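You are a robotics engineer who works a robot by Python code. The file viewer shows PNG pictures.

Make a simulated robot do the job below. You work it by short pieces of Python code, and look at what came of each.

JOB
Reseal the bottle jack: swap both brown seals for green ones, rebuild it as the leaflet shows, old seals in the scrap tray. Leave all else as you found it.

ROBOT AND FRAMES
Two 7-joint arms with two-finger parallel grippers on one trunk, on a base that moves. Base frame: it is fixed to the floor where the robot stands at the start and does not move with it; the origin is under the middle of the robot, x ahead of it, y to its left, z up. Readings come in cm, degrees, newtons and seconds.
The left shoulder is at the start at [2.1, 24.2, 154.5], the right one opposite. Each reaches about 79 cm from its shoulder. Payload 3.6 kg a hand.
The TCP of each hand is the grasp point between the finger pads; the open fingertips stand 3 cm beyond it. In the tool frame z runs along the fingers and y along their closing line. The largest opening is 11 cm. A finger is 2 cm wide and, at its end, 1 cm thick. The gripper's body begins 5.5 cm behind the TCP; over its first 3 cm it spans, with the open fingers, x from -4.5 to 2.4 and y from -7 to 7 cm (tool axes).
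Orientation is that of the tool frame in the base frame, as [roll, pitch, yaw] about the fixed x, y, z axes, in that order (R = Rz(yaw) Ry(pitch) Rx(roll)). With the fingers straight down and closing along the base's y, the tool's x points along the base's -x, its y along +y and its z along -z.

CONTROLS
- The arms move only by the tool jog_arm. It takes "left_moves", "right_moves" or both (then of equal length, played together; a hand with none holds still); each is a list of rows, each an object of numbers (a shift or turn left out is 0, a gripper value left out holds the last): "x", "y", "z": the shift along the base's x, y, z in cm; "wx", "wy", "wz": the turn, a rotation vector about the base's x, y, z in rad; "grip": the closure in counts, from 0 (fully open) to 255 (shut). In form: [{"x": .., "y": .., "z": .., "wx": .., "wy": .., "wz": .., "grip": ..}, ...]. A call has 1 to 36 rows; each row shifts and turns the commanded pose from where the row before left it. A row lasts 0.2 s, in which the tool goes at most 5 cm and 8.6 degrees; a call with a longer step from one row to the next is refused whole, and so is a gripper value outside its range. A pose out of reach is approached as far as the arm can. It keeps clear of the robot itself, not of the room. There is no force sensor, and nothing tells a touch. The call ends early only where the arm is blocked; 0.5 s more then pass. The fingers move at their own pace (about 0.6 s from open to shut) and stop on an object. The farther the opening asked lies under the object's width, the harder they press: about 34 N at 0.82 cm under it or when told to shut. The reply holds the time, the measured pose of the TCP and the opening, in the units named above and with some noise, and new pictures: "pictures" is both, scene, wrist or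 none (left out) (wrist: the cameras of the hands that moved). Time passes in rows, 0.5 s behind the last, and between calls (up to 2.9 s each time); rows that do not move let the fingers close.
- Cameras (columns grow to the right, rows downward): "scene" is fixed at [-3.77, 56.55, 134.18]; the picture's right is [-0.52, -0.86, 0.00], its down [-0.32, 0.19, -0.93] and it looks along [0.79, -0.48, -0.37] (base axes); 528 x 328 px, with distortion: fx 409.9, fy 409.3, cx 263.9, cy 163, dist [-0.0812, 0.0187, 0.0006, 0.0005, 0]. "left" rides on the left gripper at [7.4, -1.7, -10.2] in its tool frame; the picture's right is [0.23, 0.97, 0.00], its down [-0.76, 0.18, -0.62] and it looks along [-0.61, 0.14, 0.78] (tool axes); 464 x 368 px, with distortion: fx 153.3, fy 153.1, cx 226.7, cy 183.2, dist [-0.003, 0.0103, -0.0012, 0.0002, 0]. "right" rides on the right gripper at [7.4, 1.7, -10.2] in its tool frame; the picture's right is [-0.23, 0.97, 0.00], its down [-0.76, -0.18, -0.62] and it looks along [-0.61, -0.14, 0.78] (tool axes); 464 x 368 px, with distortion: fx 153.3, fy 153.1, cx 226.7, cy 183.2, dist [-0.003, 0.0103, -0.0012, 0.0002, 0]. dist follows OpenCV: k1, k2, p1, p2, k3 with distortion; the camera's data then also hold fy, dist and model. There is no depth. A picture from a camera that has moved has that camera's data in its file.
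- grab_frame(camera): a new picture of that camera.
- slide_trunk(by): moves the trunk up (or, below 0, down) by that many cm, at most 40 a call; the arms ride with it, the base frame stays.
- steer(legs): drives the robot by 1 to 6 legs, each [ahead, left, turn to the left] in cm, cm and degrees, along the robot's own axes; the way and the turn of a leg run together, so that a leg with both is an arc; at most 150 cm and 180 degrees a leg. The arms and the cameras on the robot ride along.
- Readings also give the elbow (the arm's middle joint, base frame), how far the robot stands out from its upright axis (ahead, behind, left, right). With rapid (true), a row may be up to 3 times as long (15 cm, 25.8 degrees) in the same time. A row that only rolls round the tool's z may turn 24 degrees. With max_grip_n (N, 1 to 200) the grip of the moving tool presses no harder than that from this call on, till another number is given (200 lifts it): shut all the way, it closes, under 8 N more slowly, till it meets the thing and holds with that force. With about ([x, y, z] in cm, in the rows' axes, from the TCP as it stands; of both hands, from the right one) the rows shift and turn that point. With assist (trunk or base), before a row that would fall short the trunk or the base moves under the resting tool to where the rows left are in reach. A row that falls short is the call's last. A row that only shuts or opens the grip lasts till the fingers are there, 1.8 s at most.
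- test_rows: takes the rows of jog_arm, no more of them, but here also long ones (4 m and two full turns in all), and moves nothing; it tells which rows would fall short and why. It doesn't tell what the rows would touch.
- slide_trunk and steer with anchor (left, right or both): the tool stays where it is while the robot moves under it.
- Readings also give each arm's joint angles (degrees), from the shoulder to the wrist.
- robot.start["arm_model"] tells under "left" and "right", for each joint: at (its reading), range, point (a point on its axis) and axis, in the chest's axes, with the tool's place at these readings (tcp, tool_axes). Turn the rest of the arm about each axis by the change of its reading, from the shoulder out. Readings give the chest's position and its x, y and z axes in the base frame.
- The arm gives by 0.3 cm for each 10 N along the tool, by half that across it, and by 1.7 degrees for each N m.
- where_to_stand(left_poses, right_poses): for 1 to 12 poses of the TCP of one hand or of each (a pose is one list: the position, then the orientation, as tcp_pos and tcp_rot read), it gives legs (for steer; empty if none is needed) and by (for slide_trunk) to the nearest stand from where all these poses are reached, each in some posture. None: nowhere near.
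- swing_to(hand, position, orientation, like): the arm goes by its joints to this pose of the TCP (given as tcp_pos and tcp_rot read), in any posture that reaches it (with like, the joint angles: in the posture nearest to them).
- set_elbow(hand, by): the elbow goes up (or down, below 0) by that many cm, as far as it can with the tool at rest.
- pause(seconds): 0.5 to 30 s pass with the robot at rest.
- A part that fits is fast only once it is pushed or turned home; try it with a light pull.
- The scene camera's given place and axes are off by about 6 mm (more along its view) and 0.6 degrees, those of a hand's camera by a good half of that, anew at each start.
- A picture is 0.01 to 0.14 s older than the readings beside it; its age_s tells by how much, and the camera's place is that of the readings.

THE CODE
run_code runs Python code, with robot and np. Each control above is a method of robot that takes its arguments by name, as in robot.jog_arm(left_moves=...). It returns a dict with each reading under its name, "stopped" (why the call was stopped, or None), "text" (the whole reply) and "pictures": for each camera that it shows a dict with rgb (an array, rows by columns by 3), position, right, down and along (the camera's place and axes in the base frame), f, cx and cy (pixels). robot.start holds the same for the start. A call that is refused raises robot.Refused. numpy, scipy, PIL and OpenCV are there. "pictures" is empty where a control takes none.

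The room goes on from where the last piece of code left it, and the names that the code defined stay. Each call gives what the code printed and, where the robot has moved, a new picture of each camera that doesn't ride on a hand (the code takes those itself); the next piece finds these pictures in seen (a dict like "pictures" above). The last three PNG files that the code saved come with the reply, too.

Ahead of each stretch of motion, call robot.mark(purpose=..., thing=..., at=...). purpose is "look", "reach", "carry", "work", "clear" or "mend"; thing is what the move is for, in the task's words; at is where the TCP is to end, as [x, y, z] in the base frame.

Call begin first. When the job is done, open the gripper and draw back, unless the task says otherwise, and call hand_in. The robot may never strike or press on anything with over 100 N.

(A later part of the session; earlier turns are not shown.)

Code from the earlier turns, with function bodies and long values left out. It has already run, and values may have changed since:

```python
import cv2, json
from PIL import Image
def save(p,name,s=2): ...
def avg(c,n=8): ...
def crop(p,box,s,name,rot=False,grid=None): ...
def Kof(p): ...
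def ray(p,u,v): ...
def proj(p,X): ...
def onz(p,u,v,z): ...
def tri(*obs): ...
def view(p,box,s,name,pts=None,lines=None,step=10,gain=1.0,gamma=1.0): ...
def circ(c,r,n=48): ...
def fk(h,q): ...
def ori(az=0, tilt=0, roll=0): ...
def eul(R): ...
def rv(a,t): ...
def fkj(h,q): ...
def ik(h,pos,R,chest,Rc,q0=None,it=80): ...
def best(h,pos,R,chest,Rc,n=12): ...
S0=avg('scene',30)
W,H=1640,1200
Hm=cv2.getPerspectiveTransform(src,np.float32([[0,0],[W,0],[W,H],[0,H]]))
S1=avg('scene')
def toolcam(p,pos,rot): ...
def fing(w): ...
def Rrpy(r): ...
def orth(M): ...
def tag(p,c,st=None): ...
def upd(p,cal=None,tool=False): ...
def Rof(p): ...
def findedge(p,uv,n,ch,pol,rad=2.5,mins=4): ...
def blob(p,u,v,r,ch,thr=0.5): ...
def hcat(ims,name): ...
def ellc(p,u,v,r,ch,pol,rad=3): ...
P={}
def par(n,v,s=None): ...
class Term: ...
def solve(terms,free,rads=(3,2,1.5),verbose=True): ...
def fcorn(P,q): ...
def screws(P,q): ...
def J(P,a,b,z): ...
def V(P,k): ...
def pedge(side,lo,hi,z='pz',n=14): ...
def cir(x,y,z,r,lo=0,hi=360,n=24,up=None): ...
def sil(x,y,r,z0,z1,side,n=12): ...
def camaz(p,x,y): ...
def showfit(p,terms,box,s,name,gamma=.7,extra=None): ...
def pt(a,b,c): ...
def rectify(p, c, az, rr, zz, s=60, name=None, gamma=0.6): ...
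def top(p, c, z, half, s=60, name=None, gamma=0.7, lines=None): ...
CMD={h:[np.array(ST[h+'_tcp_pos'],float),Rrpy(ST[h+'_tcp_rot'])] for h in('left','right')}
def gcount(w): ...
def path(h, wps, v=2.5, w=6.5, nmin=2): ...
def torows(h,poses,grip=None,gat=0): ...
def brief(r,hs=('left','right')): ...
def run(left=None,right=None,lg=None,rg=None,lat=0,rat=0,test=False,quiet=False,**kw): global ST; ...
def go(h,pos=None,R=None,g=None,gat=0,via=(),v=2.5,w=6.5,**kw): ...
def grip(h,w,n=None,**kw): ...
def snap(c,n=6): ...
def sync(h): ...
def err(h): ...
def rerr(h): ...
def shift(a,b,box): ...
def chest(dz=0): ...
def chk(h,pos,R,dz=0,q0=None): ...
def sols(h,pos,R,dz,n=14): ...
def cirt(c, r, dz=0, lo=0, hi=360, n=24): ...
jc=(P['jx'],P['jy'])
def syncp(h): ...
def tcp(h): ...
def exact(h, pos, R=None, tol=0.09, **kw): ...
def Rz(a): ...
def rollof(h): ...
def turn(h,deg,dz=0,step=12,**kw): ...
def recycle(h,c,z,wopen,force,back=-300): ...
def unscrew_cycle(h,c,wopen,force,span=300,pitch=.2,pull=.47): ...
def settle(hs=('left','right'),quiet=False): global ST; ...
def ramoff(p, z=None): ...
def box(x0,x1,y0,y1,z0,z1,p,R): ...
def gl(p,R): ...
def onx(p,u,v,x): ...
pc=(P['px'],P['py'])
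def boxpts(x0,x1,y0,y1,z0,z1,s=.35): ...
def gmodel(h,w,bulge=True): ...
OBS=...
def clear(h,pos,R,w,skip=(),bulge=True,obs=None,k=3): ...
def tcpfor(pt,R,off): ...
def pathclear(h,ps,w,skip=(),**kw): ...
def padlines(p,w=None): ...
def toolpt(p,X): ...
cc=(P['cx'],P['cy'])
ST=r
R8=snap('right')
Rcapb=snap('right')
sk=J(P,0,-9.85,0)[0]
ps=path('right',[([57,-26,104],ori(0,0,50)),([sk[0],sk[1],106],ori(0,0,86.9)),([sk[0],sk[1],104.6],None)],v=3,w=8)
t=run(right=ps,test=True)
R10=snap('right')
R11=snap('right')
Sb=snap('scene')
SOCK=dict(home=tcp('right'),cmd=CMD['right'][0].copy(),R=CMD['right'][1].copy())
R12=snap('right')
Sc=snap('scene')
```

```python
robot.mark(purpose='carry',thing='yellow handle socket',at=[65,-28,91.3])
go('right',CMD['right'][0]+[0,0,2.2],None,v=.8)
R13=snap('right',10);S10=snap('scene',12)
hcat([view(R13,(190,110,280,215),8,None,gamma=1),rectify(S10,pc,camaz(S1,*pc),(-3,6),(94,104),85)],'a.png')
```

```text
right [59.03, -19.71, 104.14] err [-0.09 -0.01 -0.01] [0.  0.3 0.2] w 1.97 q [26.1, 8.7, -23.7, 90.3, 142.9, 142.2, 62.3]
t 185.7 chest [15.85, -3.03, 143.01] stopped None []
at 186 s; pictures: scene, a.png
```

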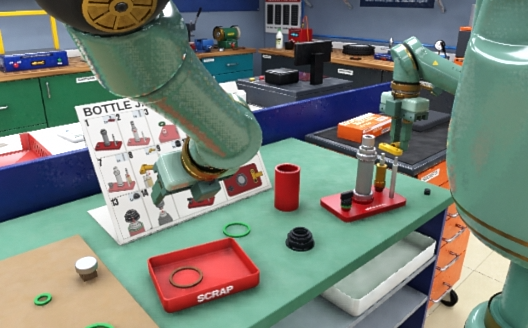

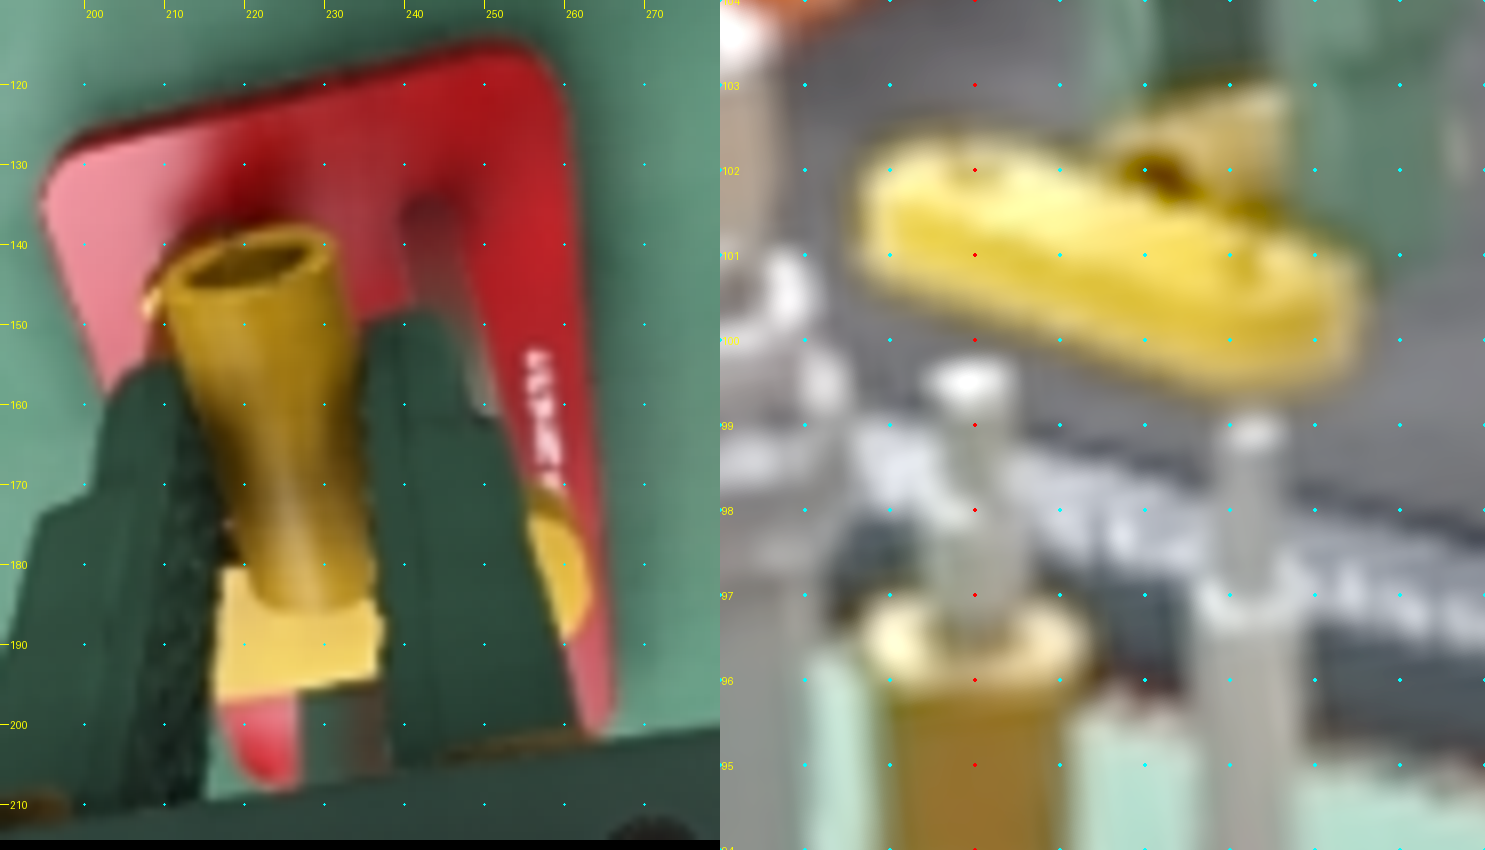

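```python
ps=path('right',[([61,-25,103.5],None),([64.5,-29.5,96],None),([64.5,-29.5,92.2],None)],v=3)
t=run(right=ps,test=True)
if 'every row' in t:
    run(right=ps,quiet=True);settle(('right',));syncp('right')
    go('right',[64.5,-29.5,91.05],None,v=.4)
    Rx=snap('right');Sx=snap('scene')
    hcat([view(Rx,(190,110,280,215),8,None,gamma=1),rectify(Sx,(64.7,-27),camaz(S1,64.7,-27),(-5,5),(85,94),85)],'a.png')
```

```text
9 rows: every row is in reach
right [64.45, -29.48, 92.24] err [-0.05  0.02  0.04] [0.  0.3 0.2] w 1.97 q [32.6, -1.5, 8.9, 51.4, 143.4, 99.6, 56.1]
t 188.4 chest [15.85, -3.03, 142.98] stopped None []
right [64.64, -29.52, 91.26] err [ 0.14 -0.02  0.21] [-0.  -0.1  0.1] w 1.96 q [33.3, -1.8, 10.2, 48.2, 144.1, 95.7, 57.5]
t 189.6 chest [15.79, -2.99, 142.98] stopped None []
at 190 s; pictures: scene, a.png
```

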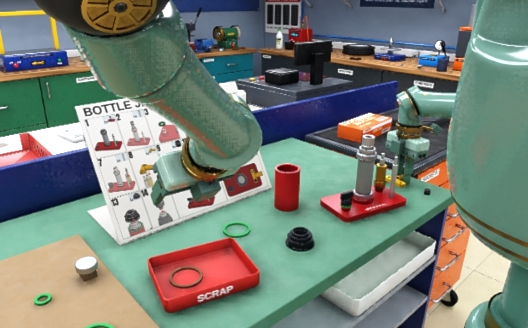

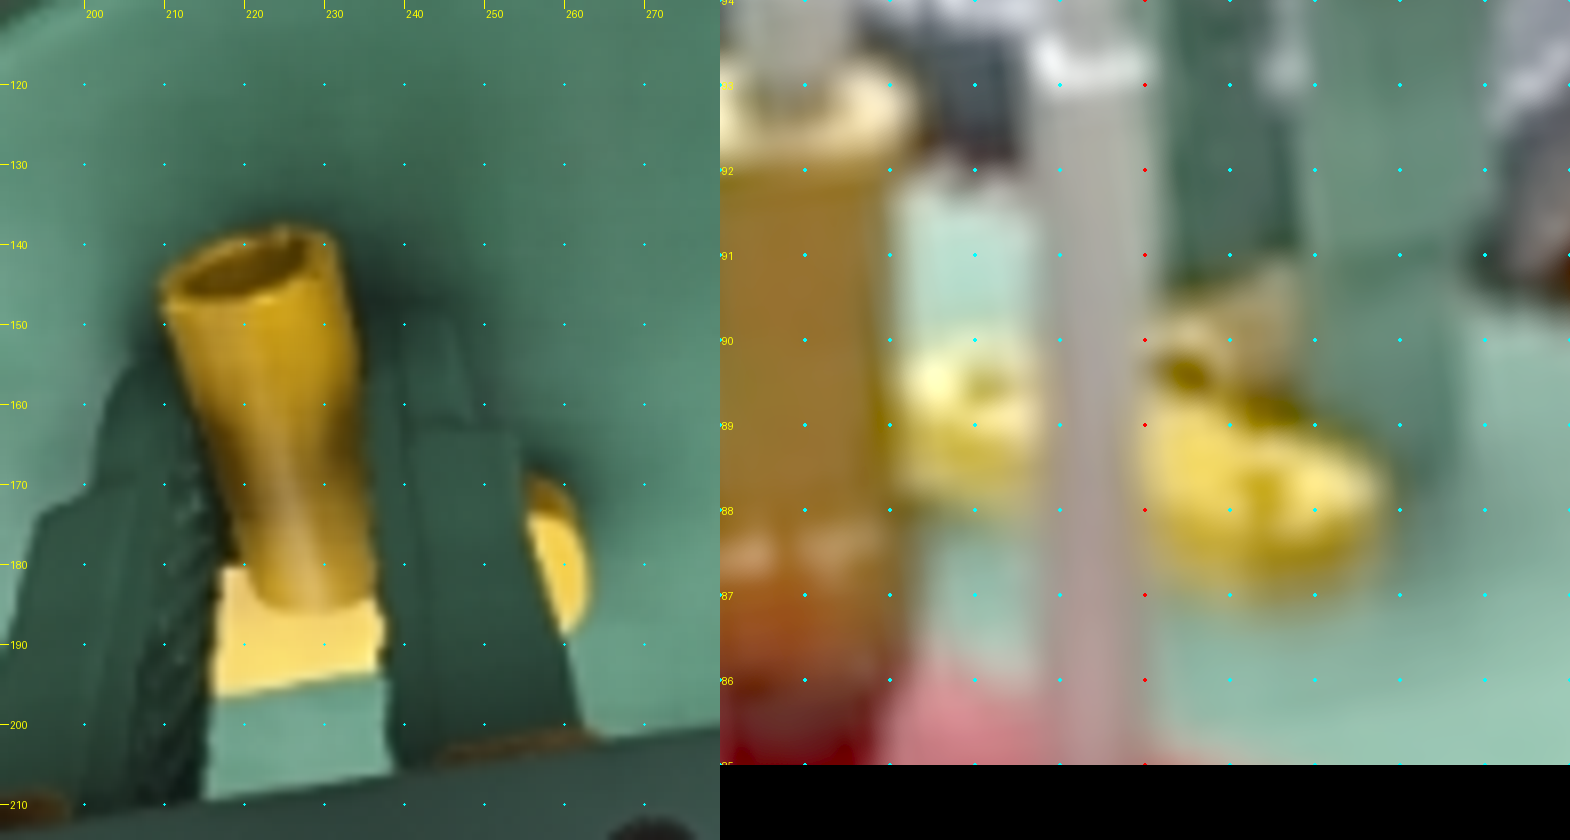

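```python
SOCK['park']=tcp('right');SOCK['parkR']=CMD['right'][1].copy()
for k in('cap','sock1','sock2','sock3','tube1','tube2'): OBS.pop(k)
OBS['post']=(*cc,.6,89.4,98.1);OBS['pin']=(*cc,.36,98.1,100.15)
AZR=np.degrees(np.arctan2(jc[1]-pc[1],jc[0]-pc[0]))
def RB(ro,lean=4): return ori(AZR,lean,ro-AZR)
GZ=2.35   # grip point along the fingers
def PB(z,ro,lean=4,c=None): return tcpfor([*(pc if c is None else c),z],RB(ro,lean),[0,0,GZ])
print(sorted([(clear('right',PB(95.8,ro),RB(ro),3.3,skip=('barrel','plunger'),k=1)[0],ro) for ro in range(-20,300,5)])[:3])
robot.mark(purpose='clear',thing='yellow handle socket',at=[64.6,-29.5,95])
grip('right',3.4,quiet=True)
go('right',CMD['right'][0]+[0,0,4],None,v=2,quiet=True)
Rsockb=snap('right')
ps=path('right',[([63,-25,103],ori(0,0,35)),(PB(101.5,-12),RB(-12)),(PB(99.3,-12),None)],v=3,w=8)
print(pathclear('right',ps,3.4))
t=run(right=ps,test=True)
print(robot.test_rows(right_moves=torows('right',ps+[(PB(95.8,ro),RB(ro)) for ro in range(-12,289,20)]))['text'])
if 'every row' in t:
    robot.mark(purpose='reach',thing='brass pump barrel',at=PB(95.8,-12).tolist())
    run(right=ps,quiet=True);settle(('right',))
    R14=snap('right',10)
    hcat([view(R14,(175,100,285,205),8,None,gamma=.9,lines=[circ([*pc,96.45],1.2),circ([*pc,99.52],.35),circ([*cc,100.15],.35)]),top(Rsockb,(64.6,-28.5),89.05,4.5,90,gamma=1)],'a.png')
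```

```text
[((0.52, 'fing', 'post'), 65), ((0.52, 'fing', 'post'), 105), ((0.52, 'fing', 'post'), 245)]
[((1.06, 'fing', 'plunger'), 13), ((1.06, 'fing', 'plunger'), 14), ((1.11, 'fing', 'plunger'), 10)]
15 rows: every row is in reach
every row is in reach
right [61.57, -17.32, 101.69] err [ 0.06 -0.03  0.05] [ 0.2 -0.1  0.1] w 3.46 q [25.9, -10.1, -2.9, 78.6, 127.9, 132.0, 149.4]
t 195.6 chest [15.83, -3.02, 143.01] stopped None []
at 196 s; pictures: scene, a.png
```

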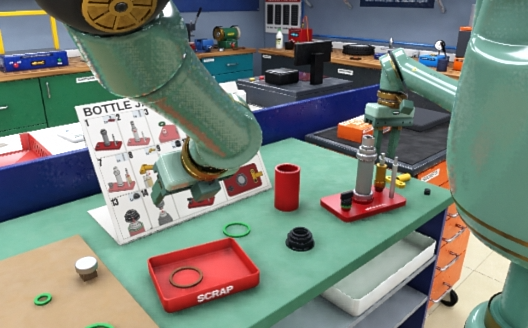

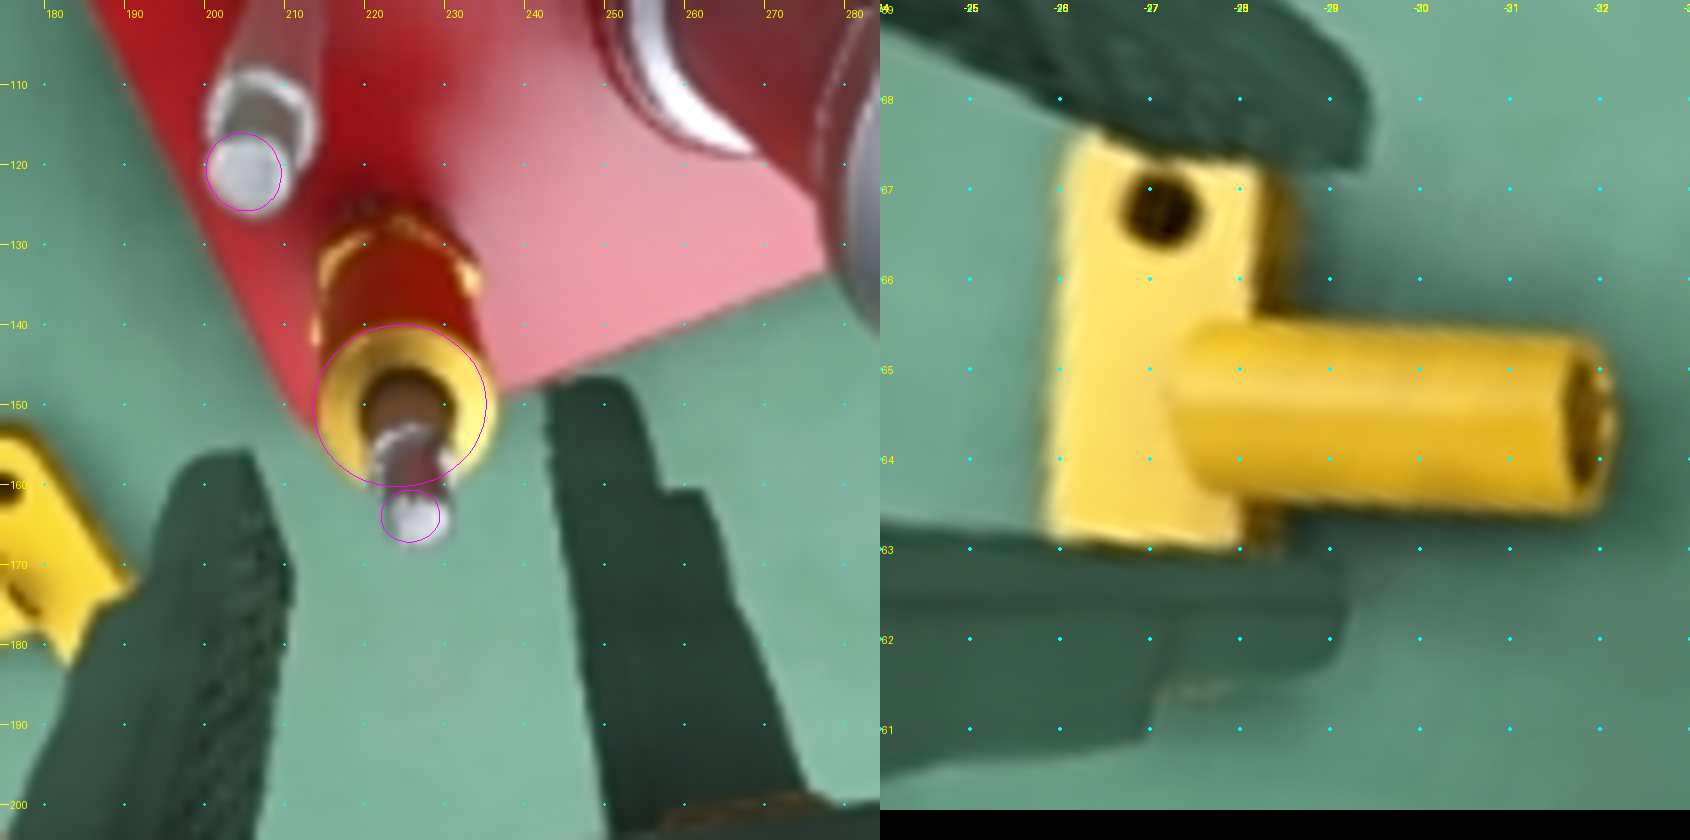

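```python
c=onz(R14,225.3,150.4,96.45);print(c);pc=(61.49,-17.09)
syncp('right');go('right',PB(95.8,-12,c=c[:2]),None,v=1.3,quiet=True);settle(('right',))
R15=snap('right')
grip('right',0,34)
R16=snap('right');Sb=snap('scene',12);BAR=dict(home=tcp('right'))
robot.mark(purpose='work',thing='brass pump barrel',at=PB(96.3,-12).tolist())
go('right',CMD['right'][0]+[0,0,.5],None,v=.4)
R17=snap('right');Sc=snap('scene',12)
hcat([view(p,(190,125,270,210),7,None,gamma=.9) for p in(R15,R16,R17)],'a.png')
hcat([view(p,(362,135,405,200),12,None,gamma=.8) for p in(Sb,Sc)],'b.png')
```

```text
[ 61.4817063  -17.03898779  96.45      ]
right [61.48, -17.2, 98.03] err [-0.04 -0.   -0.11] [ 0.2 -0.1  0.1] w 3.46 q [25.0, -11.8, 0.2, 72.7, 132.0, 120.7, 154.3]
t 197.4 chest [15.83, -3.01, 143.02] stopped None []
right [61.29, -17.23, 98.11] err [-0.23 -0.03 -0.03] [-0.2 -0.  -0. ] w 2.47 q [25.2, -11.8, 0.0, 72.6, 131.5, 121.0, 154.4]
t 197.9 chest [15.79, -3.0, 143.02] stopped None []
right [61.3, -17.22, 98.12] err [-0.22 -0.02 -0.52] [-0.5  0.2 -0. ] w 2.46 q [25.0, -11.8, -0.3, 72.9, 131.0, 121.5, 154.4]
t 198.6 chest [15.8, -2.9, 142.99] stopped None []
at 199 s; pictures: scene, a.png, b.png
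```

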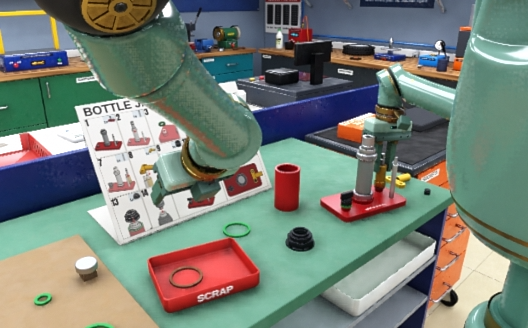

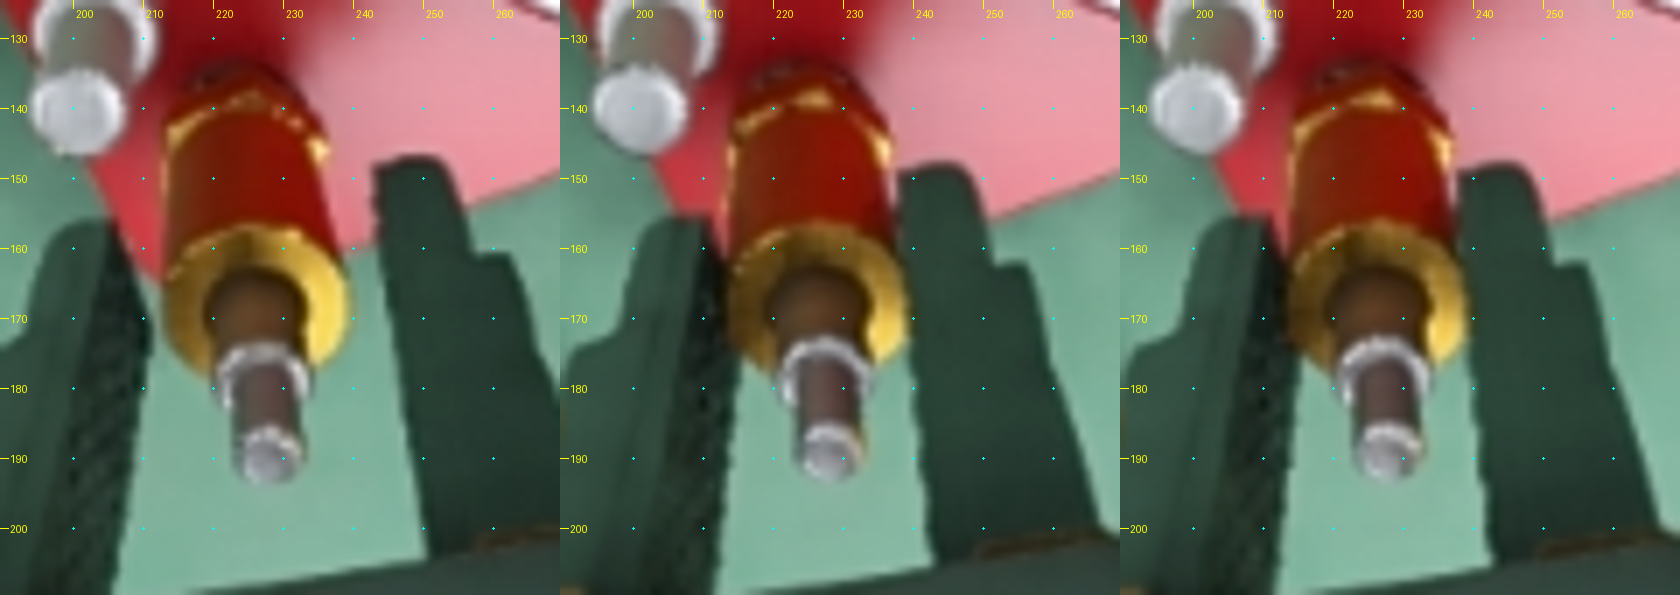

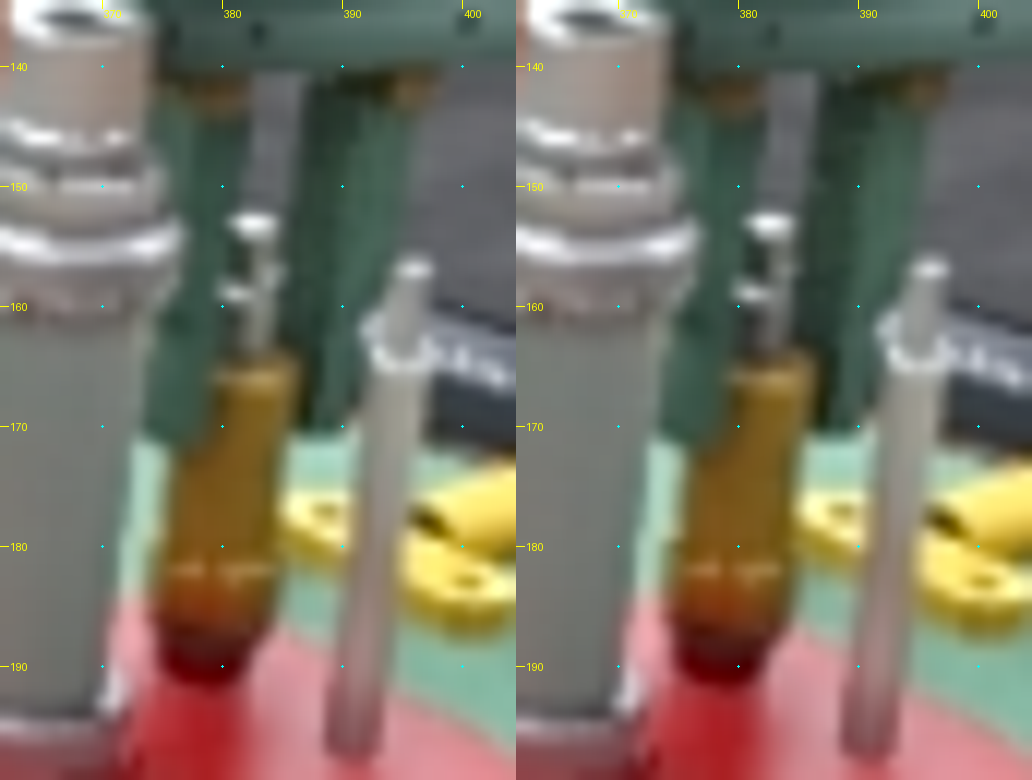

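```python
def turn(h,deg,dz=0,step=12,**kw):
    n=int(np.ceil(abs(deg)/step))+1;wt=np.ones(n);wt[0]=wt[-1]=.5;t=np.cumsum(wt)/wt.sum();p,R=CMD[h]
    return run(**{h:[(p+[0,0,dz*k],R@Rz(-deg*k)) for k in t]},**kw)
turn('right',30,-.25,step=6)
R18=snap('right');Sc=snap('scene',12);print(shift(Sb,Sc,(315,195,412,226)))
hcat([view(p,(190,120,270,205),9,None,gamma=.8) for p in(R17,R18)],'a.png')
```

```text
right [61.29, -17.23, 98.15] err [-0.23 -0.03 -0.24] [-0.7 -0.1 -0.2] w 2.46 q [25.5, -6.5, -8.0, 72.7, 139.1, 121.5, 130.3]
t 200.1 chest [15.72, -2.97, 142.89] stopped None []
(array([-0.04, -0.01], dtype=float32), 0.999)
at 200 s; pictures: scene, a.png
```

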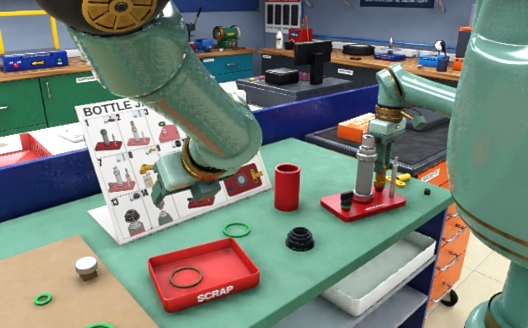

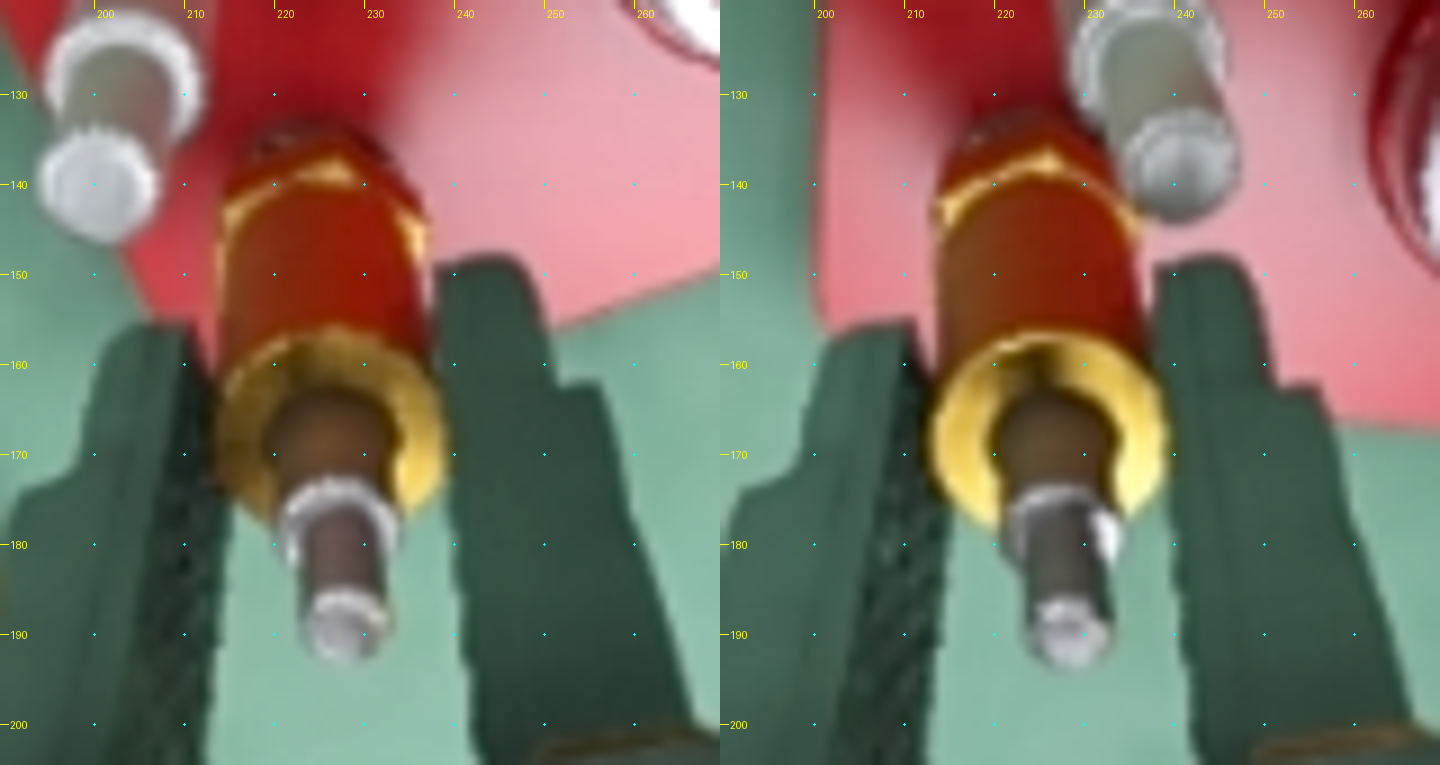

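```python
BT_=30
turn('right',270,.15,step=12,test=True)
ims=[]
for k in range(2):
    turn('right',135,.1,step=12);BT_+=135
    ims.append(view(snap('right'),(190,120,270,205),8,None,gamma=.8))
    if tcp('right')[2]>CMD['right'][0][2]-.12:break
Sc=snap('scene',12);print(shift(Sb,Sc,(315,195,412,226)))
hcat(ims,'a.png');hcat([view(p,(362,135,405,200),12,None,gamma=.8) for p in(Sb,Sc)],'b.png')
```

```text
24 rows: every row is in reach
right [61.51, -17.27, 98.24] err [-0.01 -0.07 -0.25] [-1.   0.4 -0. ] w 2.32 q [26.4, -4.0, -11.6, 72.5, 142.3, 122.6, -2.5]
t 203.1 chest [15.87, -3.1, 142.85] stopped None []
right [61.45, -17.14, 98.26] err [-0.07  0.06 -0.33] [-0.1  0.5 -0.2] w 2.29 q [26.3, -3.1, -12.5, 72.9, 144.5, 122.2, -136.6]
t 206.1 chest [15.89, -2.98, 143.12] stopped None []
(array([-0.05, -0.03], dtype=float32), 0.999)
at 206 s; pictures: scene, a.png, b.png
```

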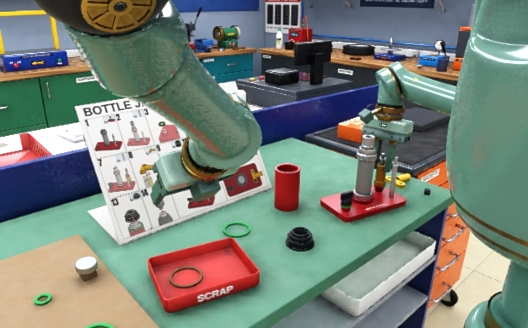

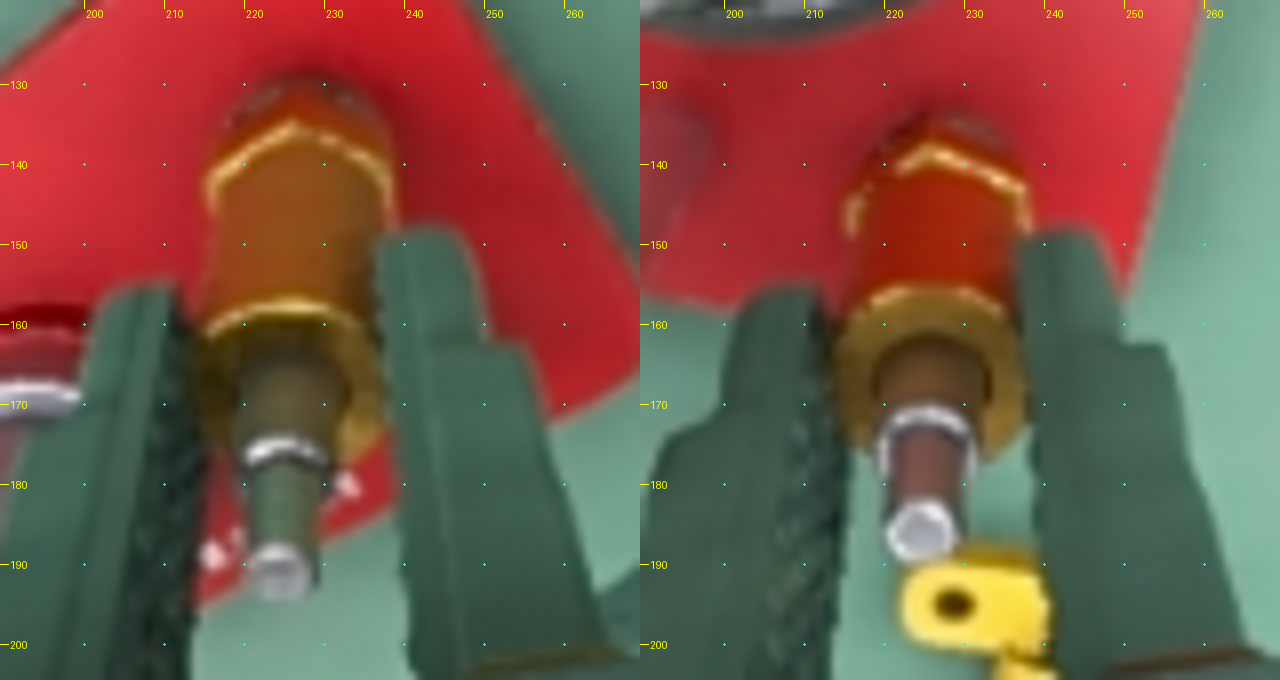

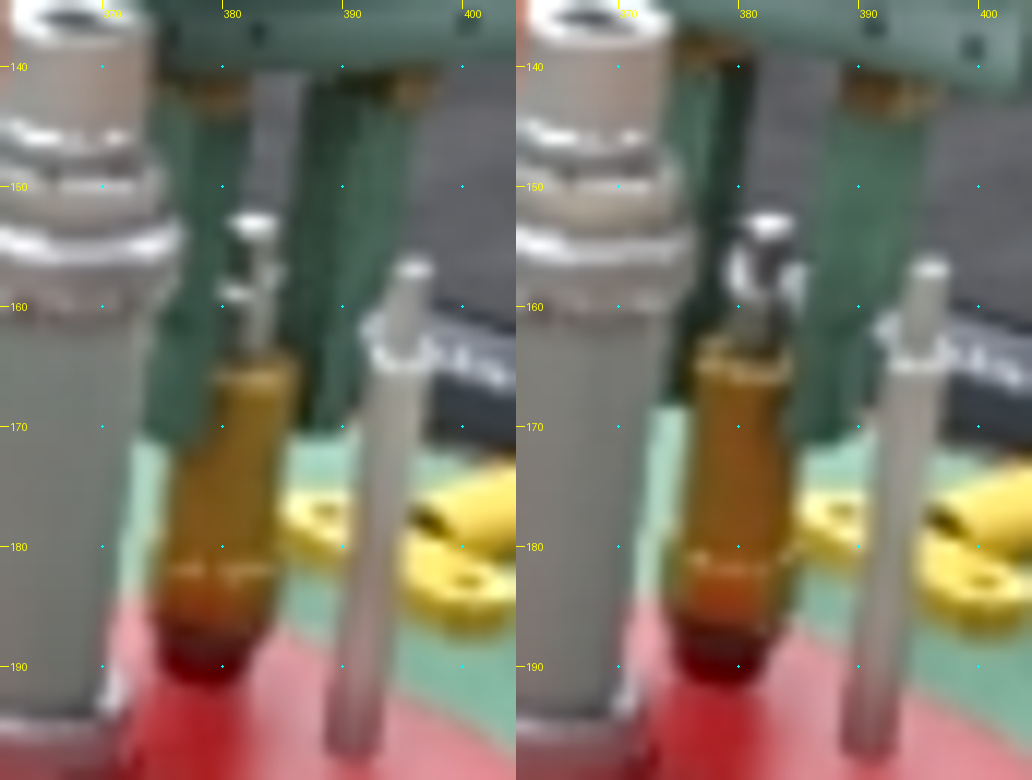

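```python
Sc=snap('scene',24)
for p in(Sb,Sc):
    B=p['f32'][:,:,2]
    w=np.clip(B[150:156,380:386]-150,0,None);yy,xx=np.mgrid[150:156,380:386];print('plunger top',(w*xx).sum()/w.sum(),(w*yy).sum()/w.sum())
    print(p['f32'][160:170,380:383,0].mean(1).round(0),p['f32'][178:190,377:382,1].mean(1).round(0))
hcat([view(p,(372,148,392,192),20,None,gamma=.8,step=5) for p in(Sb,Sc)],'b.png')
src=np.float32([[74.7,105.6],[235.2,80.8],[271.3,187.8],[120.3,245]])
w=cv2.warpPerspective(S0['rgb'],Hm,(W,H),flags=cv2.INTER_LANCZOS4);Image.fromarray(w[440:830,0:560]).resize((1120,780)).save('a.png')
```

```text
plunger top 382.7453703703704 153.0462962962963
[ 69.  49.  54.  55.  51.  69. 109.  91.  79.  82.] [65. 65. 62. 66. 86. 64. 48. 39. 32. 23. 18. 11.]
plunger top 382.65432098765433 153.11111111111111
[ 80.  67.  69.  62.  57. 106. 134.  98.  93.  92.] [60. 58. 58. 74. 80. 55. 44. 39. 32. 17. 14.  9.]
at 206 s; pictures: b.png, a.png
```

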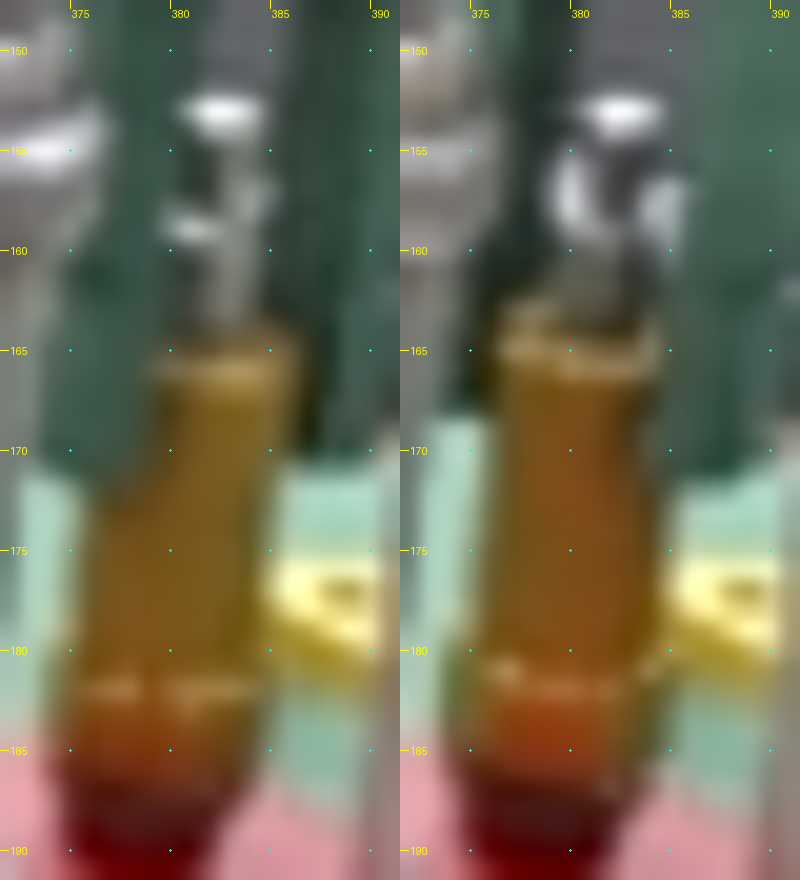

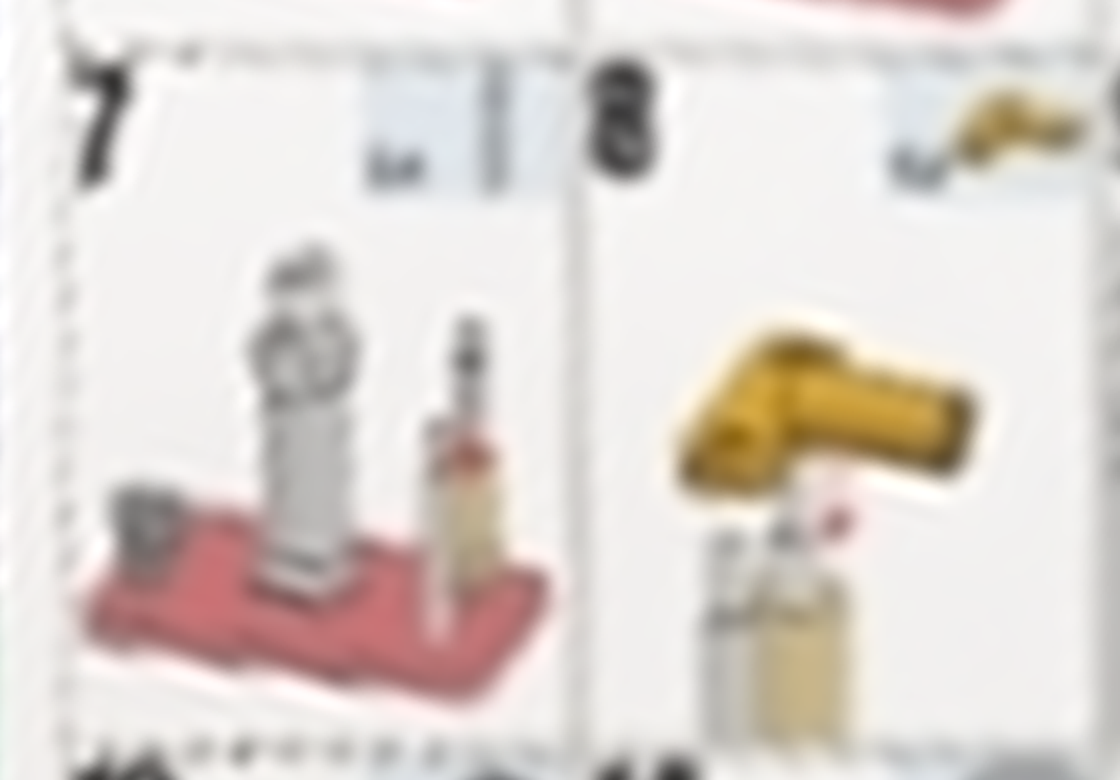

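```python
def plz(p):
    B=p['f32'][:,:,2];w=np.clip(B[147:156,380:386]-150,0,None);yy,xx=np.mgrid[147:156,380:386];return round((w*xx).sum()/w.sum(),2),round((w*yy).sum()/w.sum(),2)
def bar_cycle(span=300,pull=.35,pitch=.15):
    h='right';z=tcp(h)[2]
    go(h,[CMD[h][0][0],CMD[h][0][1],z],None,v=.6,quiet=True)
    grip(h,3.3,quiet=True)
    turn(h,-span,0,step=22,quiet=True)
    grip(h,0,34,quiet=True)
    z0=tcp(h)[2];done=0
    for k in range(2):
        turn(h,span/2,(z0+pull+pitch*span/720-CMD[h][0][2]) if k==0 else pitch*span/720,step=13,quiet=True);done+=span/2
        print('z0',z0,'z',tcp(h),'cmd',CMD[h][0].round(2),'w',ST['right_grip_width'],ST[h+'_joint angles'])
        if tcp(h)[2]>CMD[h][0][2]-0.13: return True,done
    return False,done
CMD['right'][0]=CMD['right'][0].copy()
free,d=bar_cycle();BT_+=d;print(free,BT_)
Sd=snap('scene',20);R19=snap('right');print(plz(Sb),plz(Sd))
hcat([view(p,(372,148,392,192),18,None,gamma=.8,step=5) for p in(Sb,Sd)]+[view(R19,(190,120,270,205),9,None,gamma=.8)],'b.png')
```

```text
z0 98.17 z [ 61.52 -17.25  98.4 ] cmd [ 61.52 -17.2   98.58] w 2.29 [26.8, -2.8, -13.4, 72.3, 144.4, 122.4, 13.7]
z0 98.17 z [ 61.51 -17.29  98.48] cmd [ 61.52 -17.2   98.64] w 2.28 [26.7, -2.1, -14.3, 72.8, 145.8, 122.3, -135.4]
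False 600.0
(np.float64(382.75), np.float64(153.05)) (np.float64(382.68), np.float64(153.13))
at 218 s; pictures: scene, b.png
```

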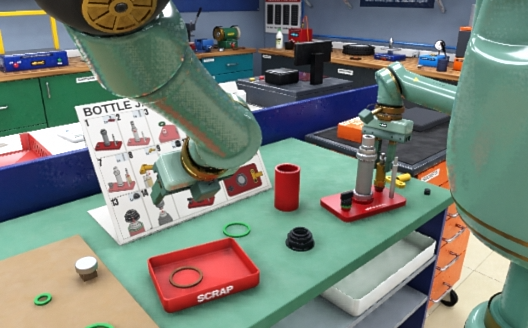

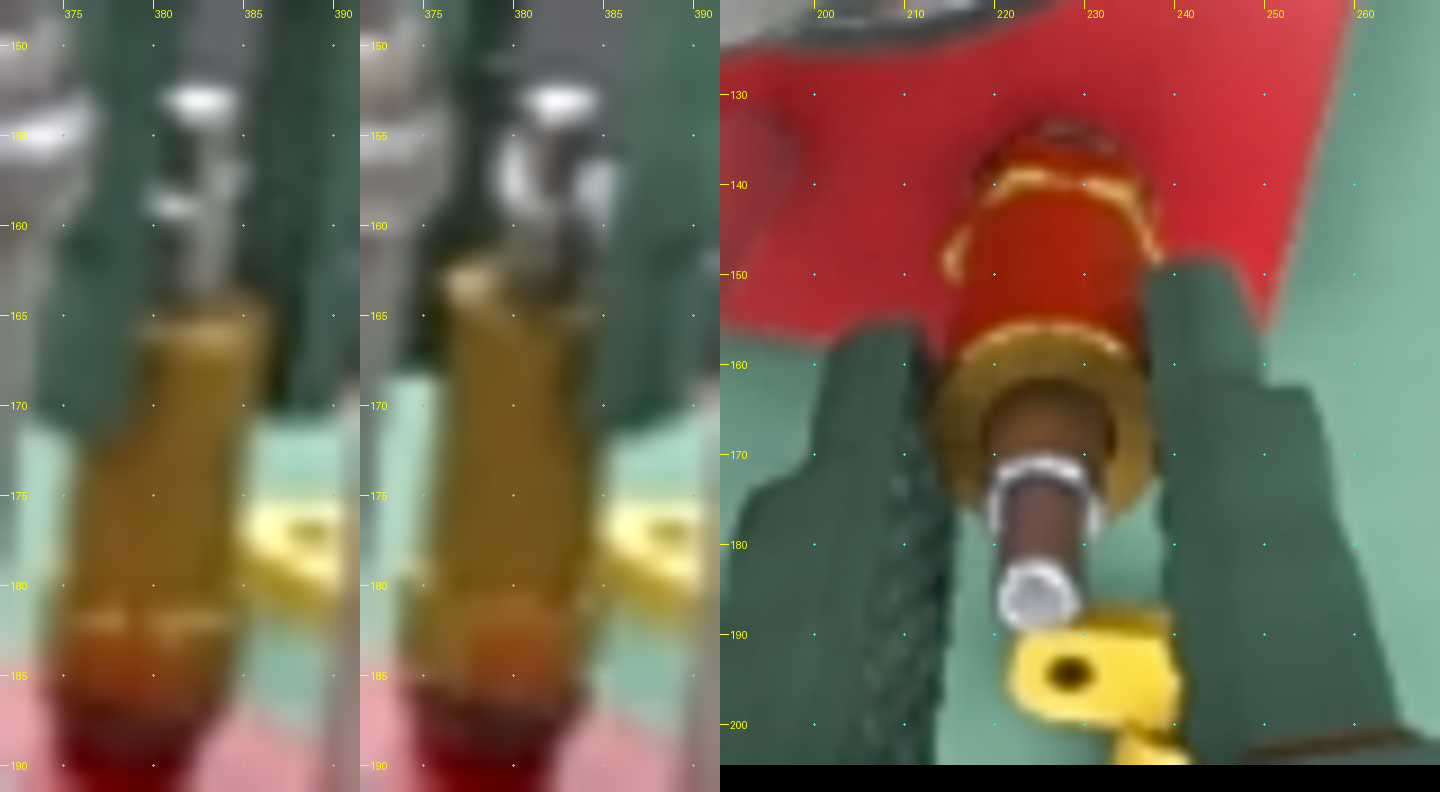

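```python
robot.mark(purpose='reach',thing='pump plunger',at=[*pc,100.05])
go('right',[CMD['right'][0][0],CMD['right'][0][1],tcp('right')[2]],None,v=.6,quiet=True)
grip('right',3.3,quiet=True)
syncp('right')
ps=path('right',[([*pc,100.05],ori(0,0,267))],v=.8,w=5)
print(pathclear('right',ps,3.3,skip=('barrel','plunger')))
run(right=ps,quiet=True);settle(('right',))
R20=snap('right',8)
view(R20,(190,120,270,205),9,'a.png',gamma=.8,lines=[circ([*pc,96.72],1.2),circ([*pc,99.52],.35),circ([*pc,98.05],.57)])
```

```text
[((0.72, 'fing', 'post'), 0), ((0.83, 'fing', 'pin'), 1), ((0.89, 'fing', 'pin'), 2)]
right [61.36, -17.05, 99.97] err [-0.13  0.04 -0.08] [-0.  -0.1  0.1] w 3.28 q [25.9, -4.8, -12.9, 76.4, 136.0, 126.9, -118.3]
t 221.1 chest [15.84, -3.05, 142.82] stopped None []
at 221 s; pictures: scene, a.png
```

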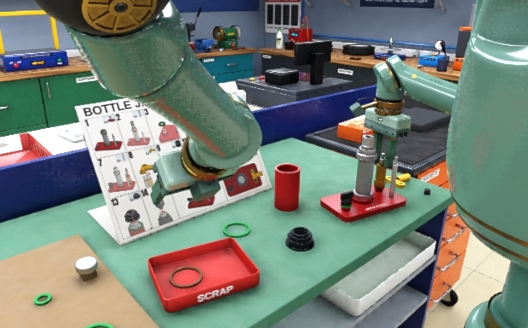

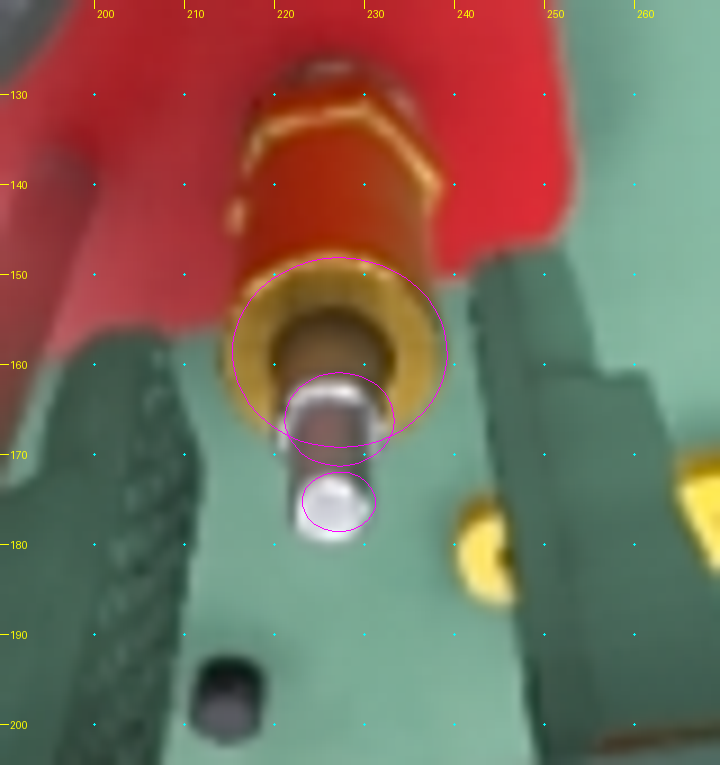

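```python
grip('right',0,30)
R21=snap('right',8);PL=dict(home=tcp('right'))
robot.mark(purpose='carry',thing='pump plunger',at=[59,-24.5,96.8])
run(right=path('right',[(CMD['right'][0]+[0,0,6.8],None)],v=1.2),test=True)
go('right',CMD['right'][0]+[0,0,1],None,v=.5)
go('right',CMD['right'][0]+[0,0,5.8],None,v=1.3)
R22=snap('right',8);S11=snap('scene',16)
hcat([view(R21,(195,120,260,195),8,None,gamma=.8),view(R22,(195,120,260,195),8,None,gamma=.8),rectify(S11,pc,camaz(S1,*pc),(-3,4),(94,108),55,gamma=.8)],'a.png')
```

```text
right [61.36, -17.04, 100.01] err [-0.13  0.05 -0.04] [-0.3 -0.1  0.1] w 1.1 q [26.0, -4.8, -13.0, 76.3, 135.9, 127.1, -118.4]
t 222.1 chest [15.83, -3.06, 142.83] stopped None []
7 rows: every row is in reach
right [61.3, -17.17, 100.97] err [-0.19 -0.08 -0.08] [-0.3 -0.2  0.1] w 1.1 q [26.3, -4.0, -14.0, 78.2, 135.1, 130.3, -119.4]
t 223.2 chest [15.86, -3.06, 142.82] stopped None []
right [61.48, -17.03, 106.76] err [-0.01  0.06 -0.09] [-0.2 -0.1  0.1] w 1.1 q [31.0, 1.8, -21.1, 85.5, 132.3, 148.2, -124.8]
t 224.6 chest [15.86, -3.06, 142.83] stopped None []
at 225 s; pictures: scene, a.png
```

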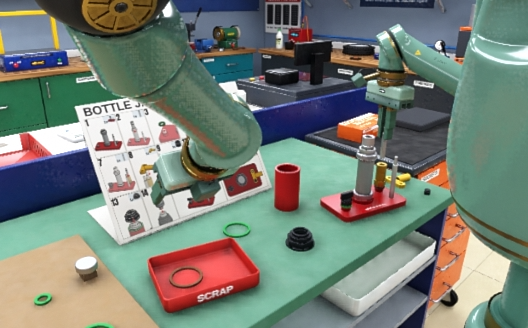

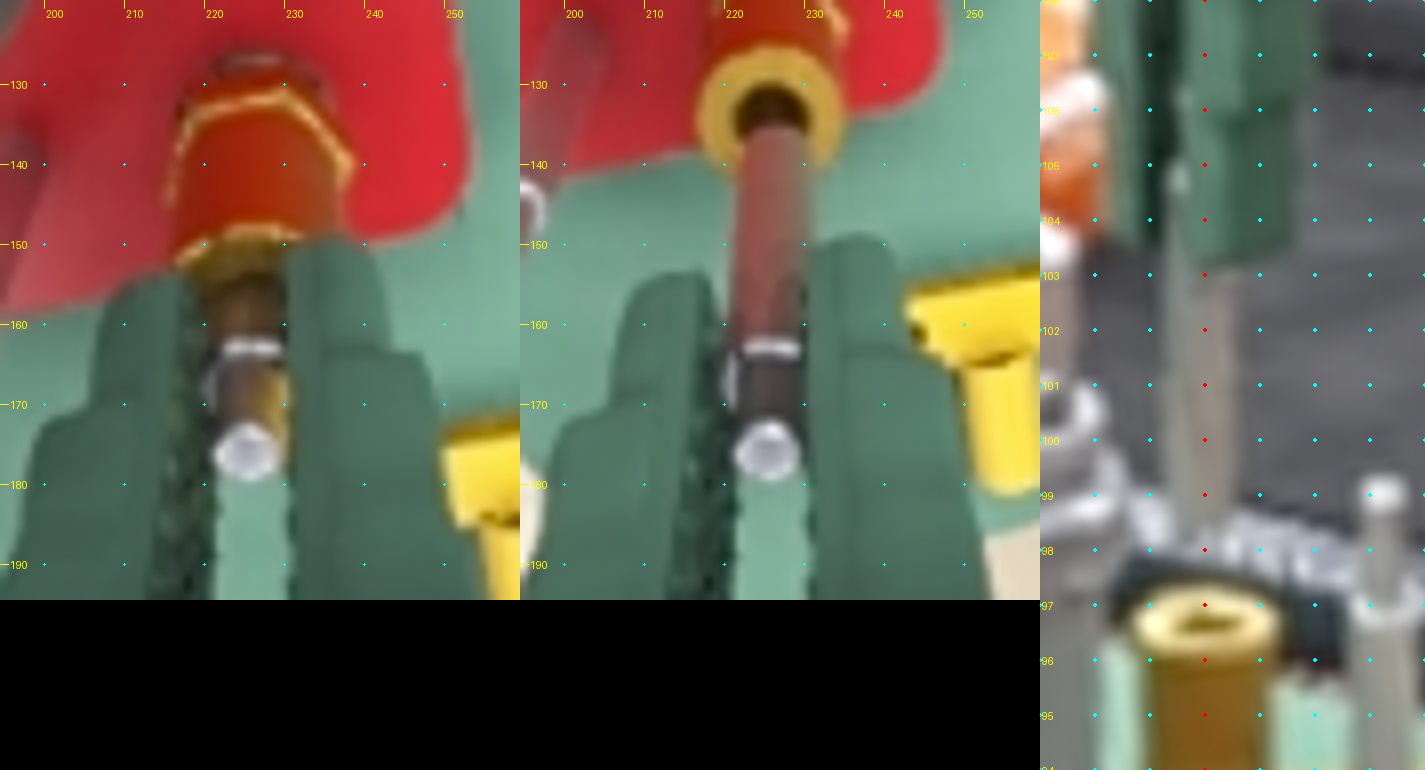

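```python
tr=upd(R22,tool=True)
e=findedge(R22,np.array([[226,135.]]),np.array([[0,1.]]),[1,0,0],1);print(e,onz(tr,226,e[0,1],8.1),onz(tr,225.6,176,.47))
Rpl=R22
ps=path('right',[([60,-23,105.5],None),([59,-24.5,101],None),([59,-24.5,97],None)],v=2.2)
print(pathclear('right',ps,1.2))
run(right=ps,quiet=True);settle(('right',));syncp('right')
S12=snap('scene',16);R23=snap('right',8)
q=(tcp('right')[0],tcp('right')[1])
hcat([view(R23,(195,120,260,195),9,None,gamma=.8),rectify(S12,q,camaz(S1,*q),(-3,4),(86,98),60,gamma=.8)],'a.png')
```

```text
[[226.         135.33298181]] [0.58660939 0.08188237 8.1       ] [-0.08978722 -0.02095522  0.47      ]
[((3.31, 'cam', 'ram'), 9), ((3.5, 'cam', 'ram'), 8), ((3.83, 'fing', 'plunger'), 1)]
right [58.91, -24.32, 96.98] err [-0.09  0.18 -0.02] [-0.2 -0.1  0.1] w 1.1 q [18.8, 0.8, -6.1, 81.8, 139.6, 123.3, -124.0]
t 227.6 chest [15.85, -3.06, 142.82] stopped None []
at 228 s; pictures: scene, a.png
```

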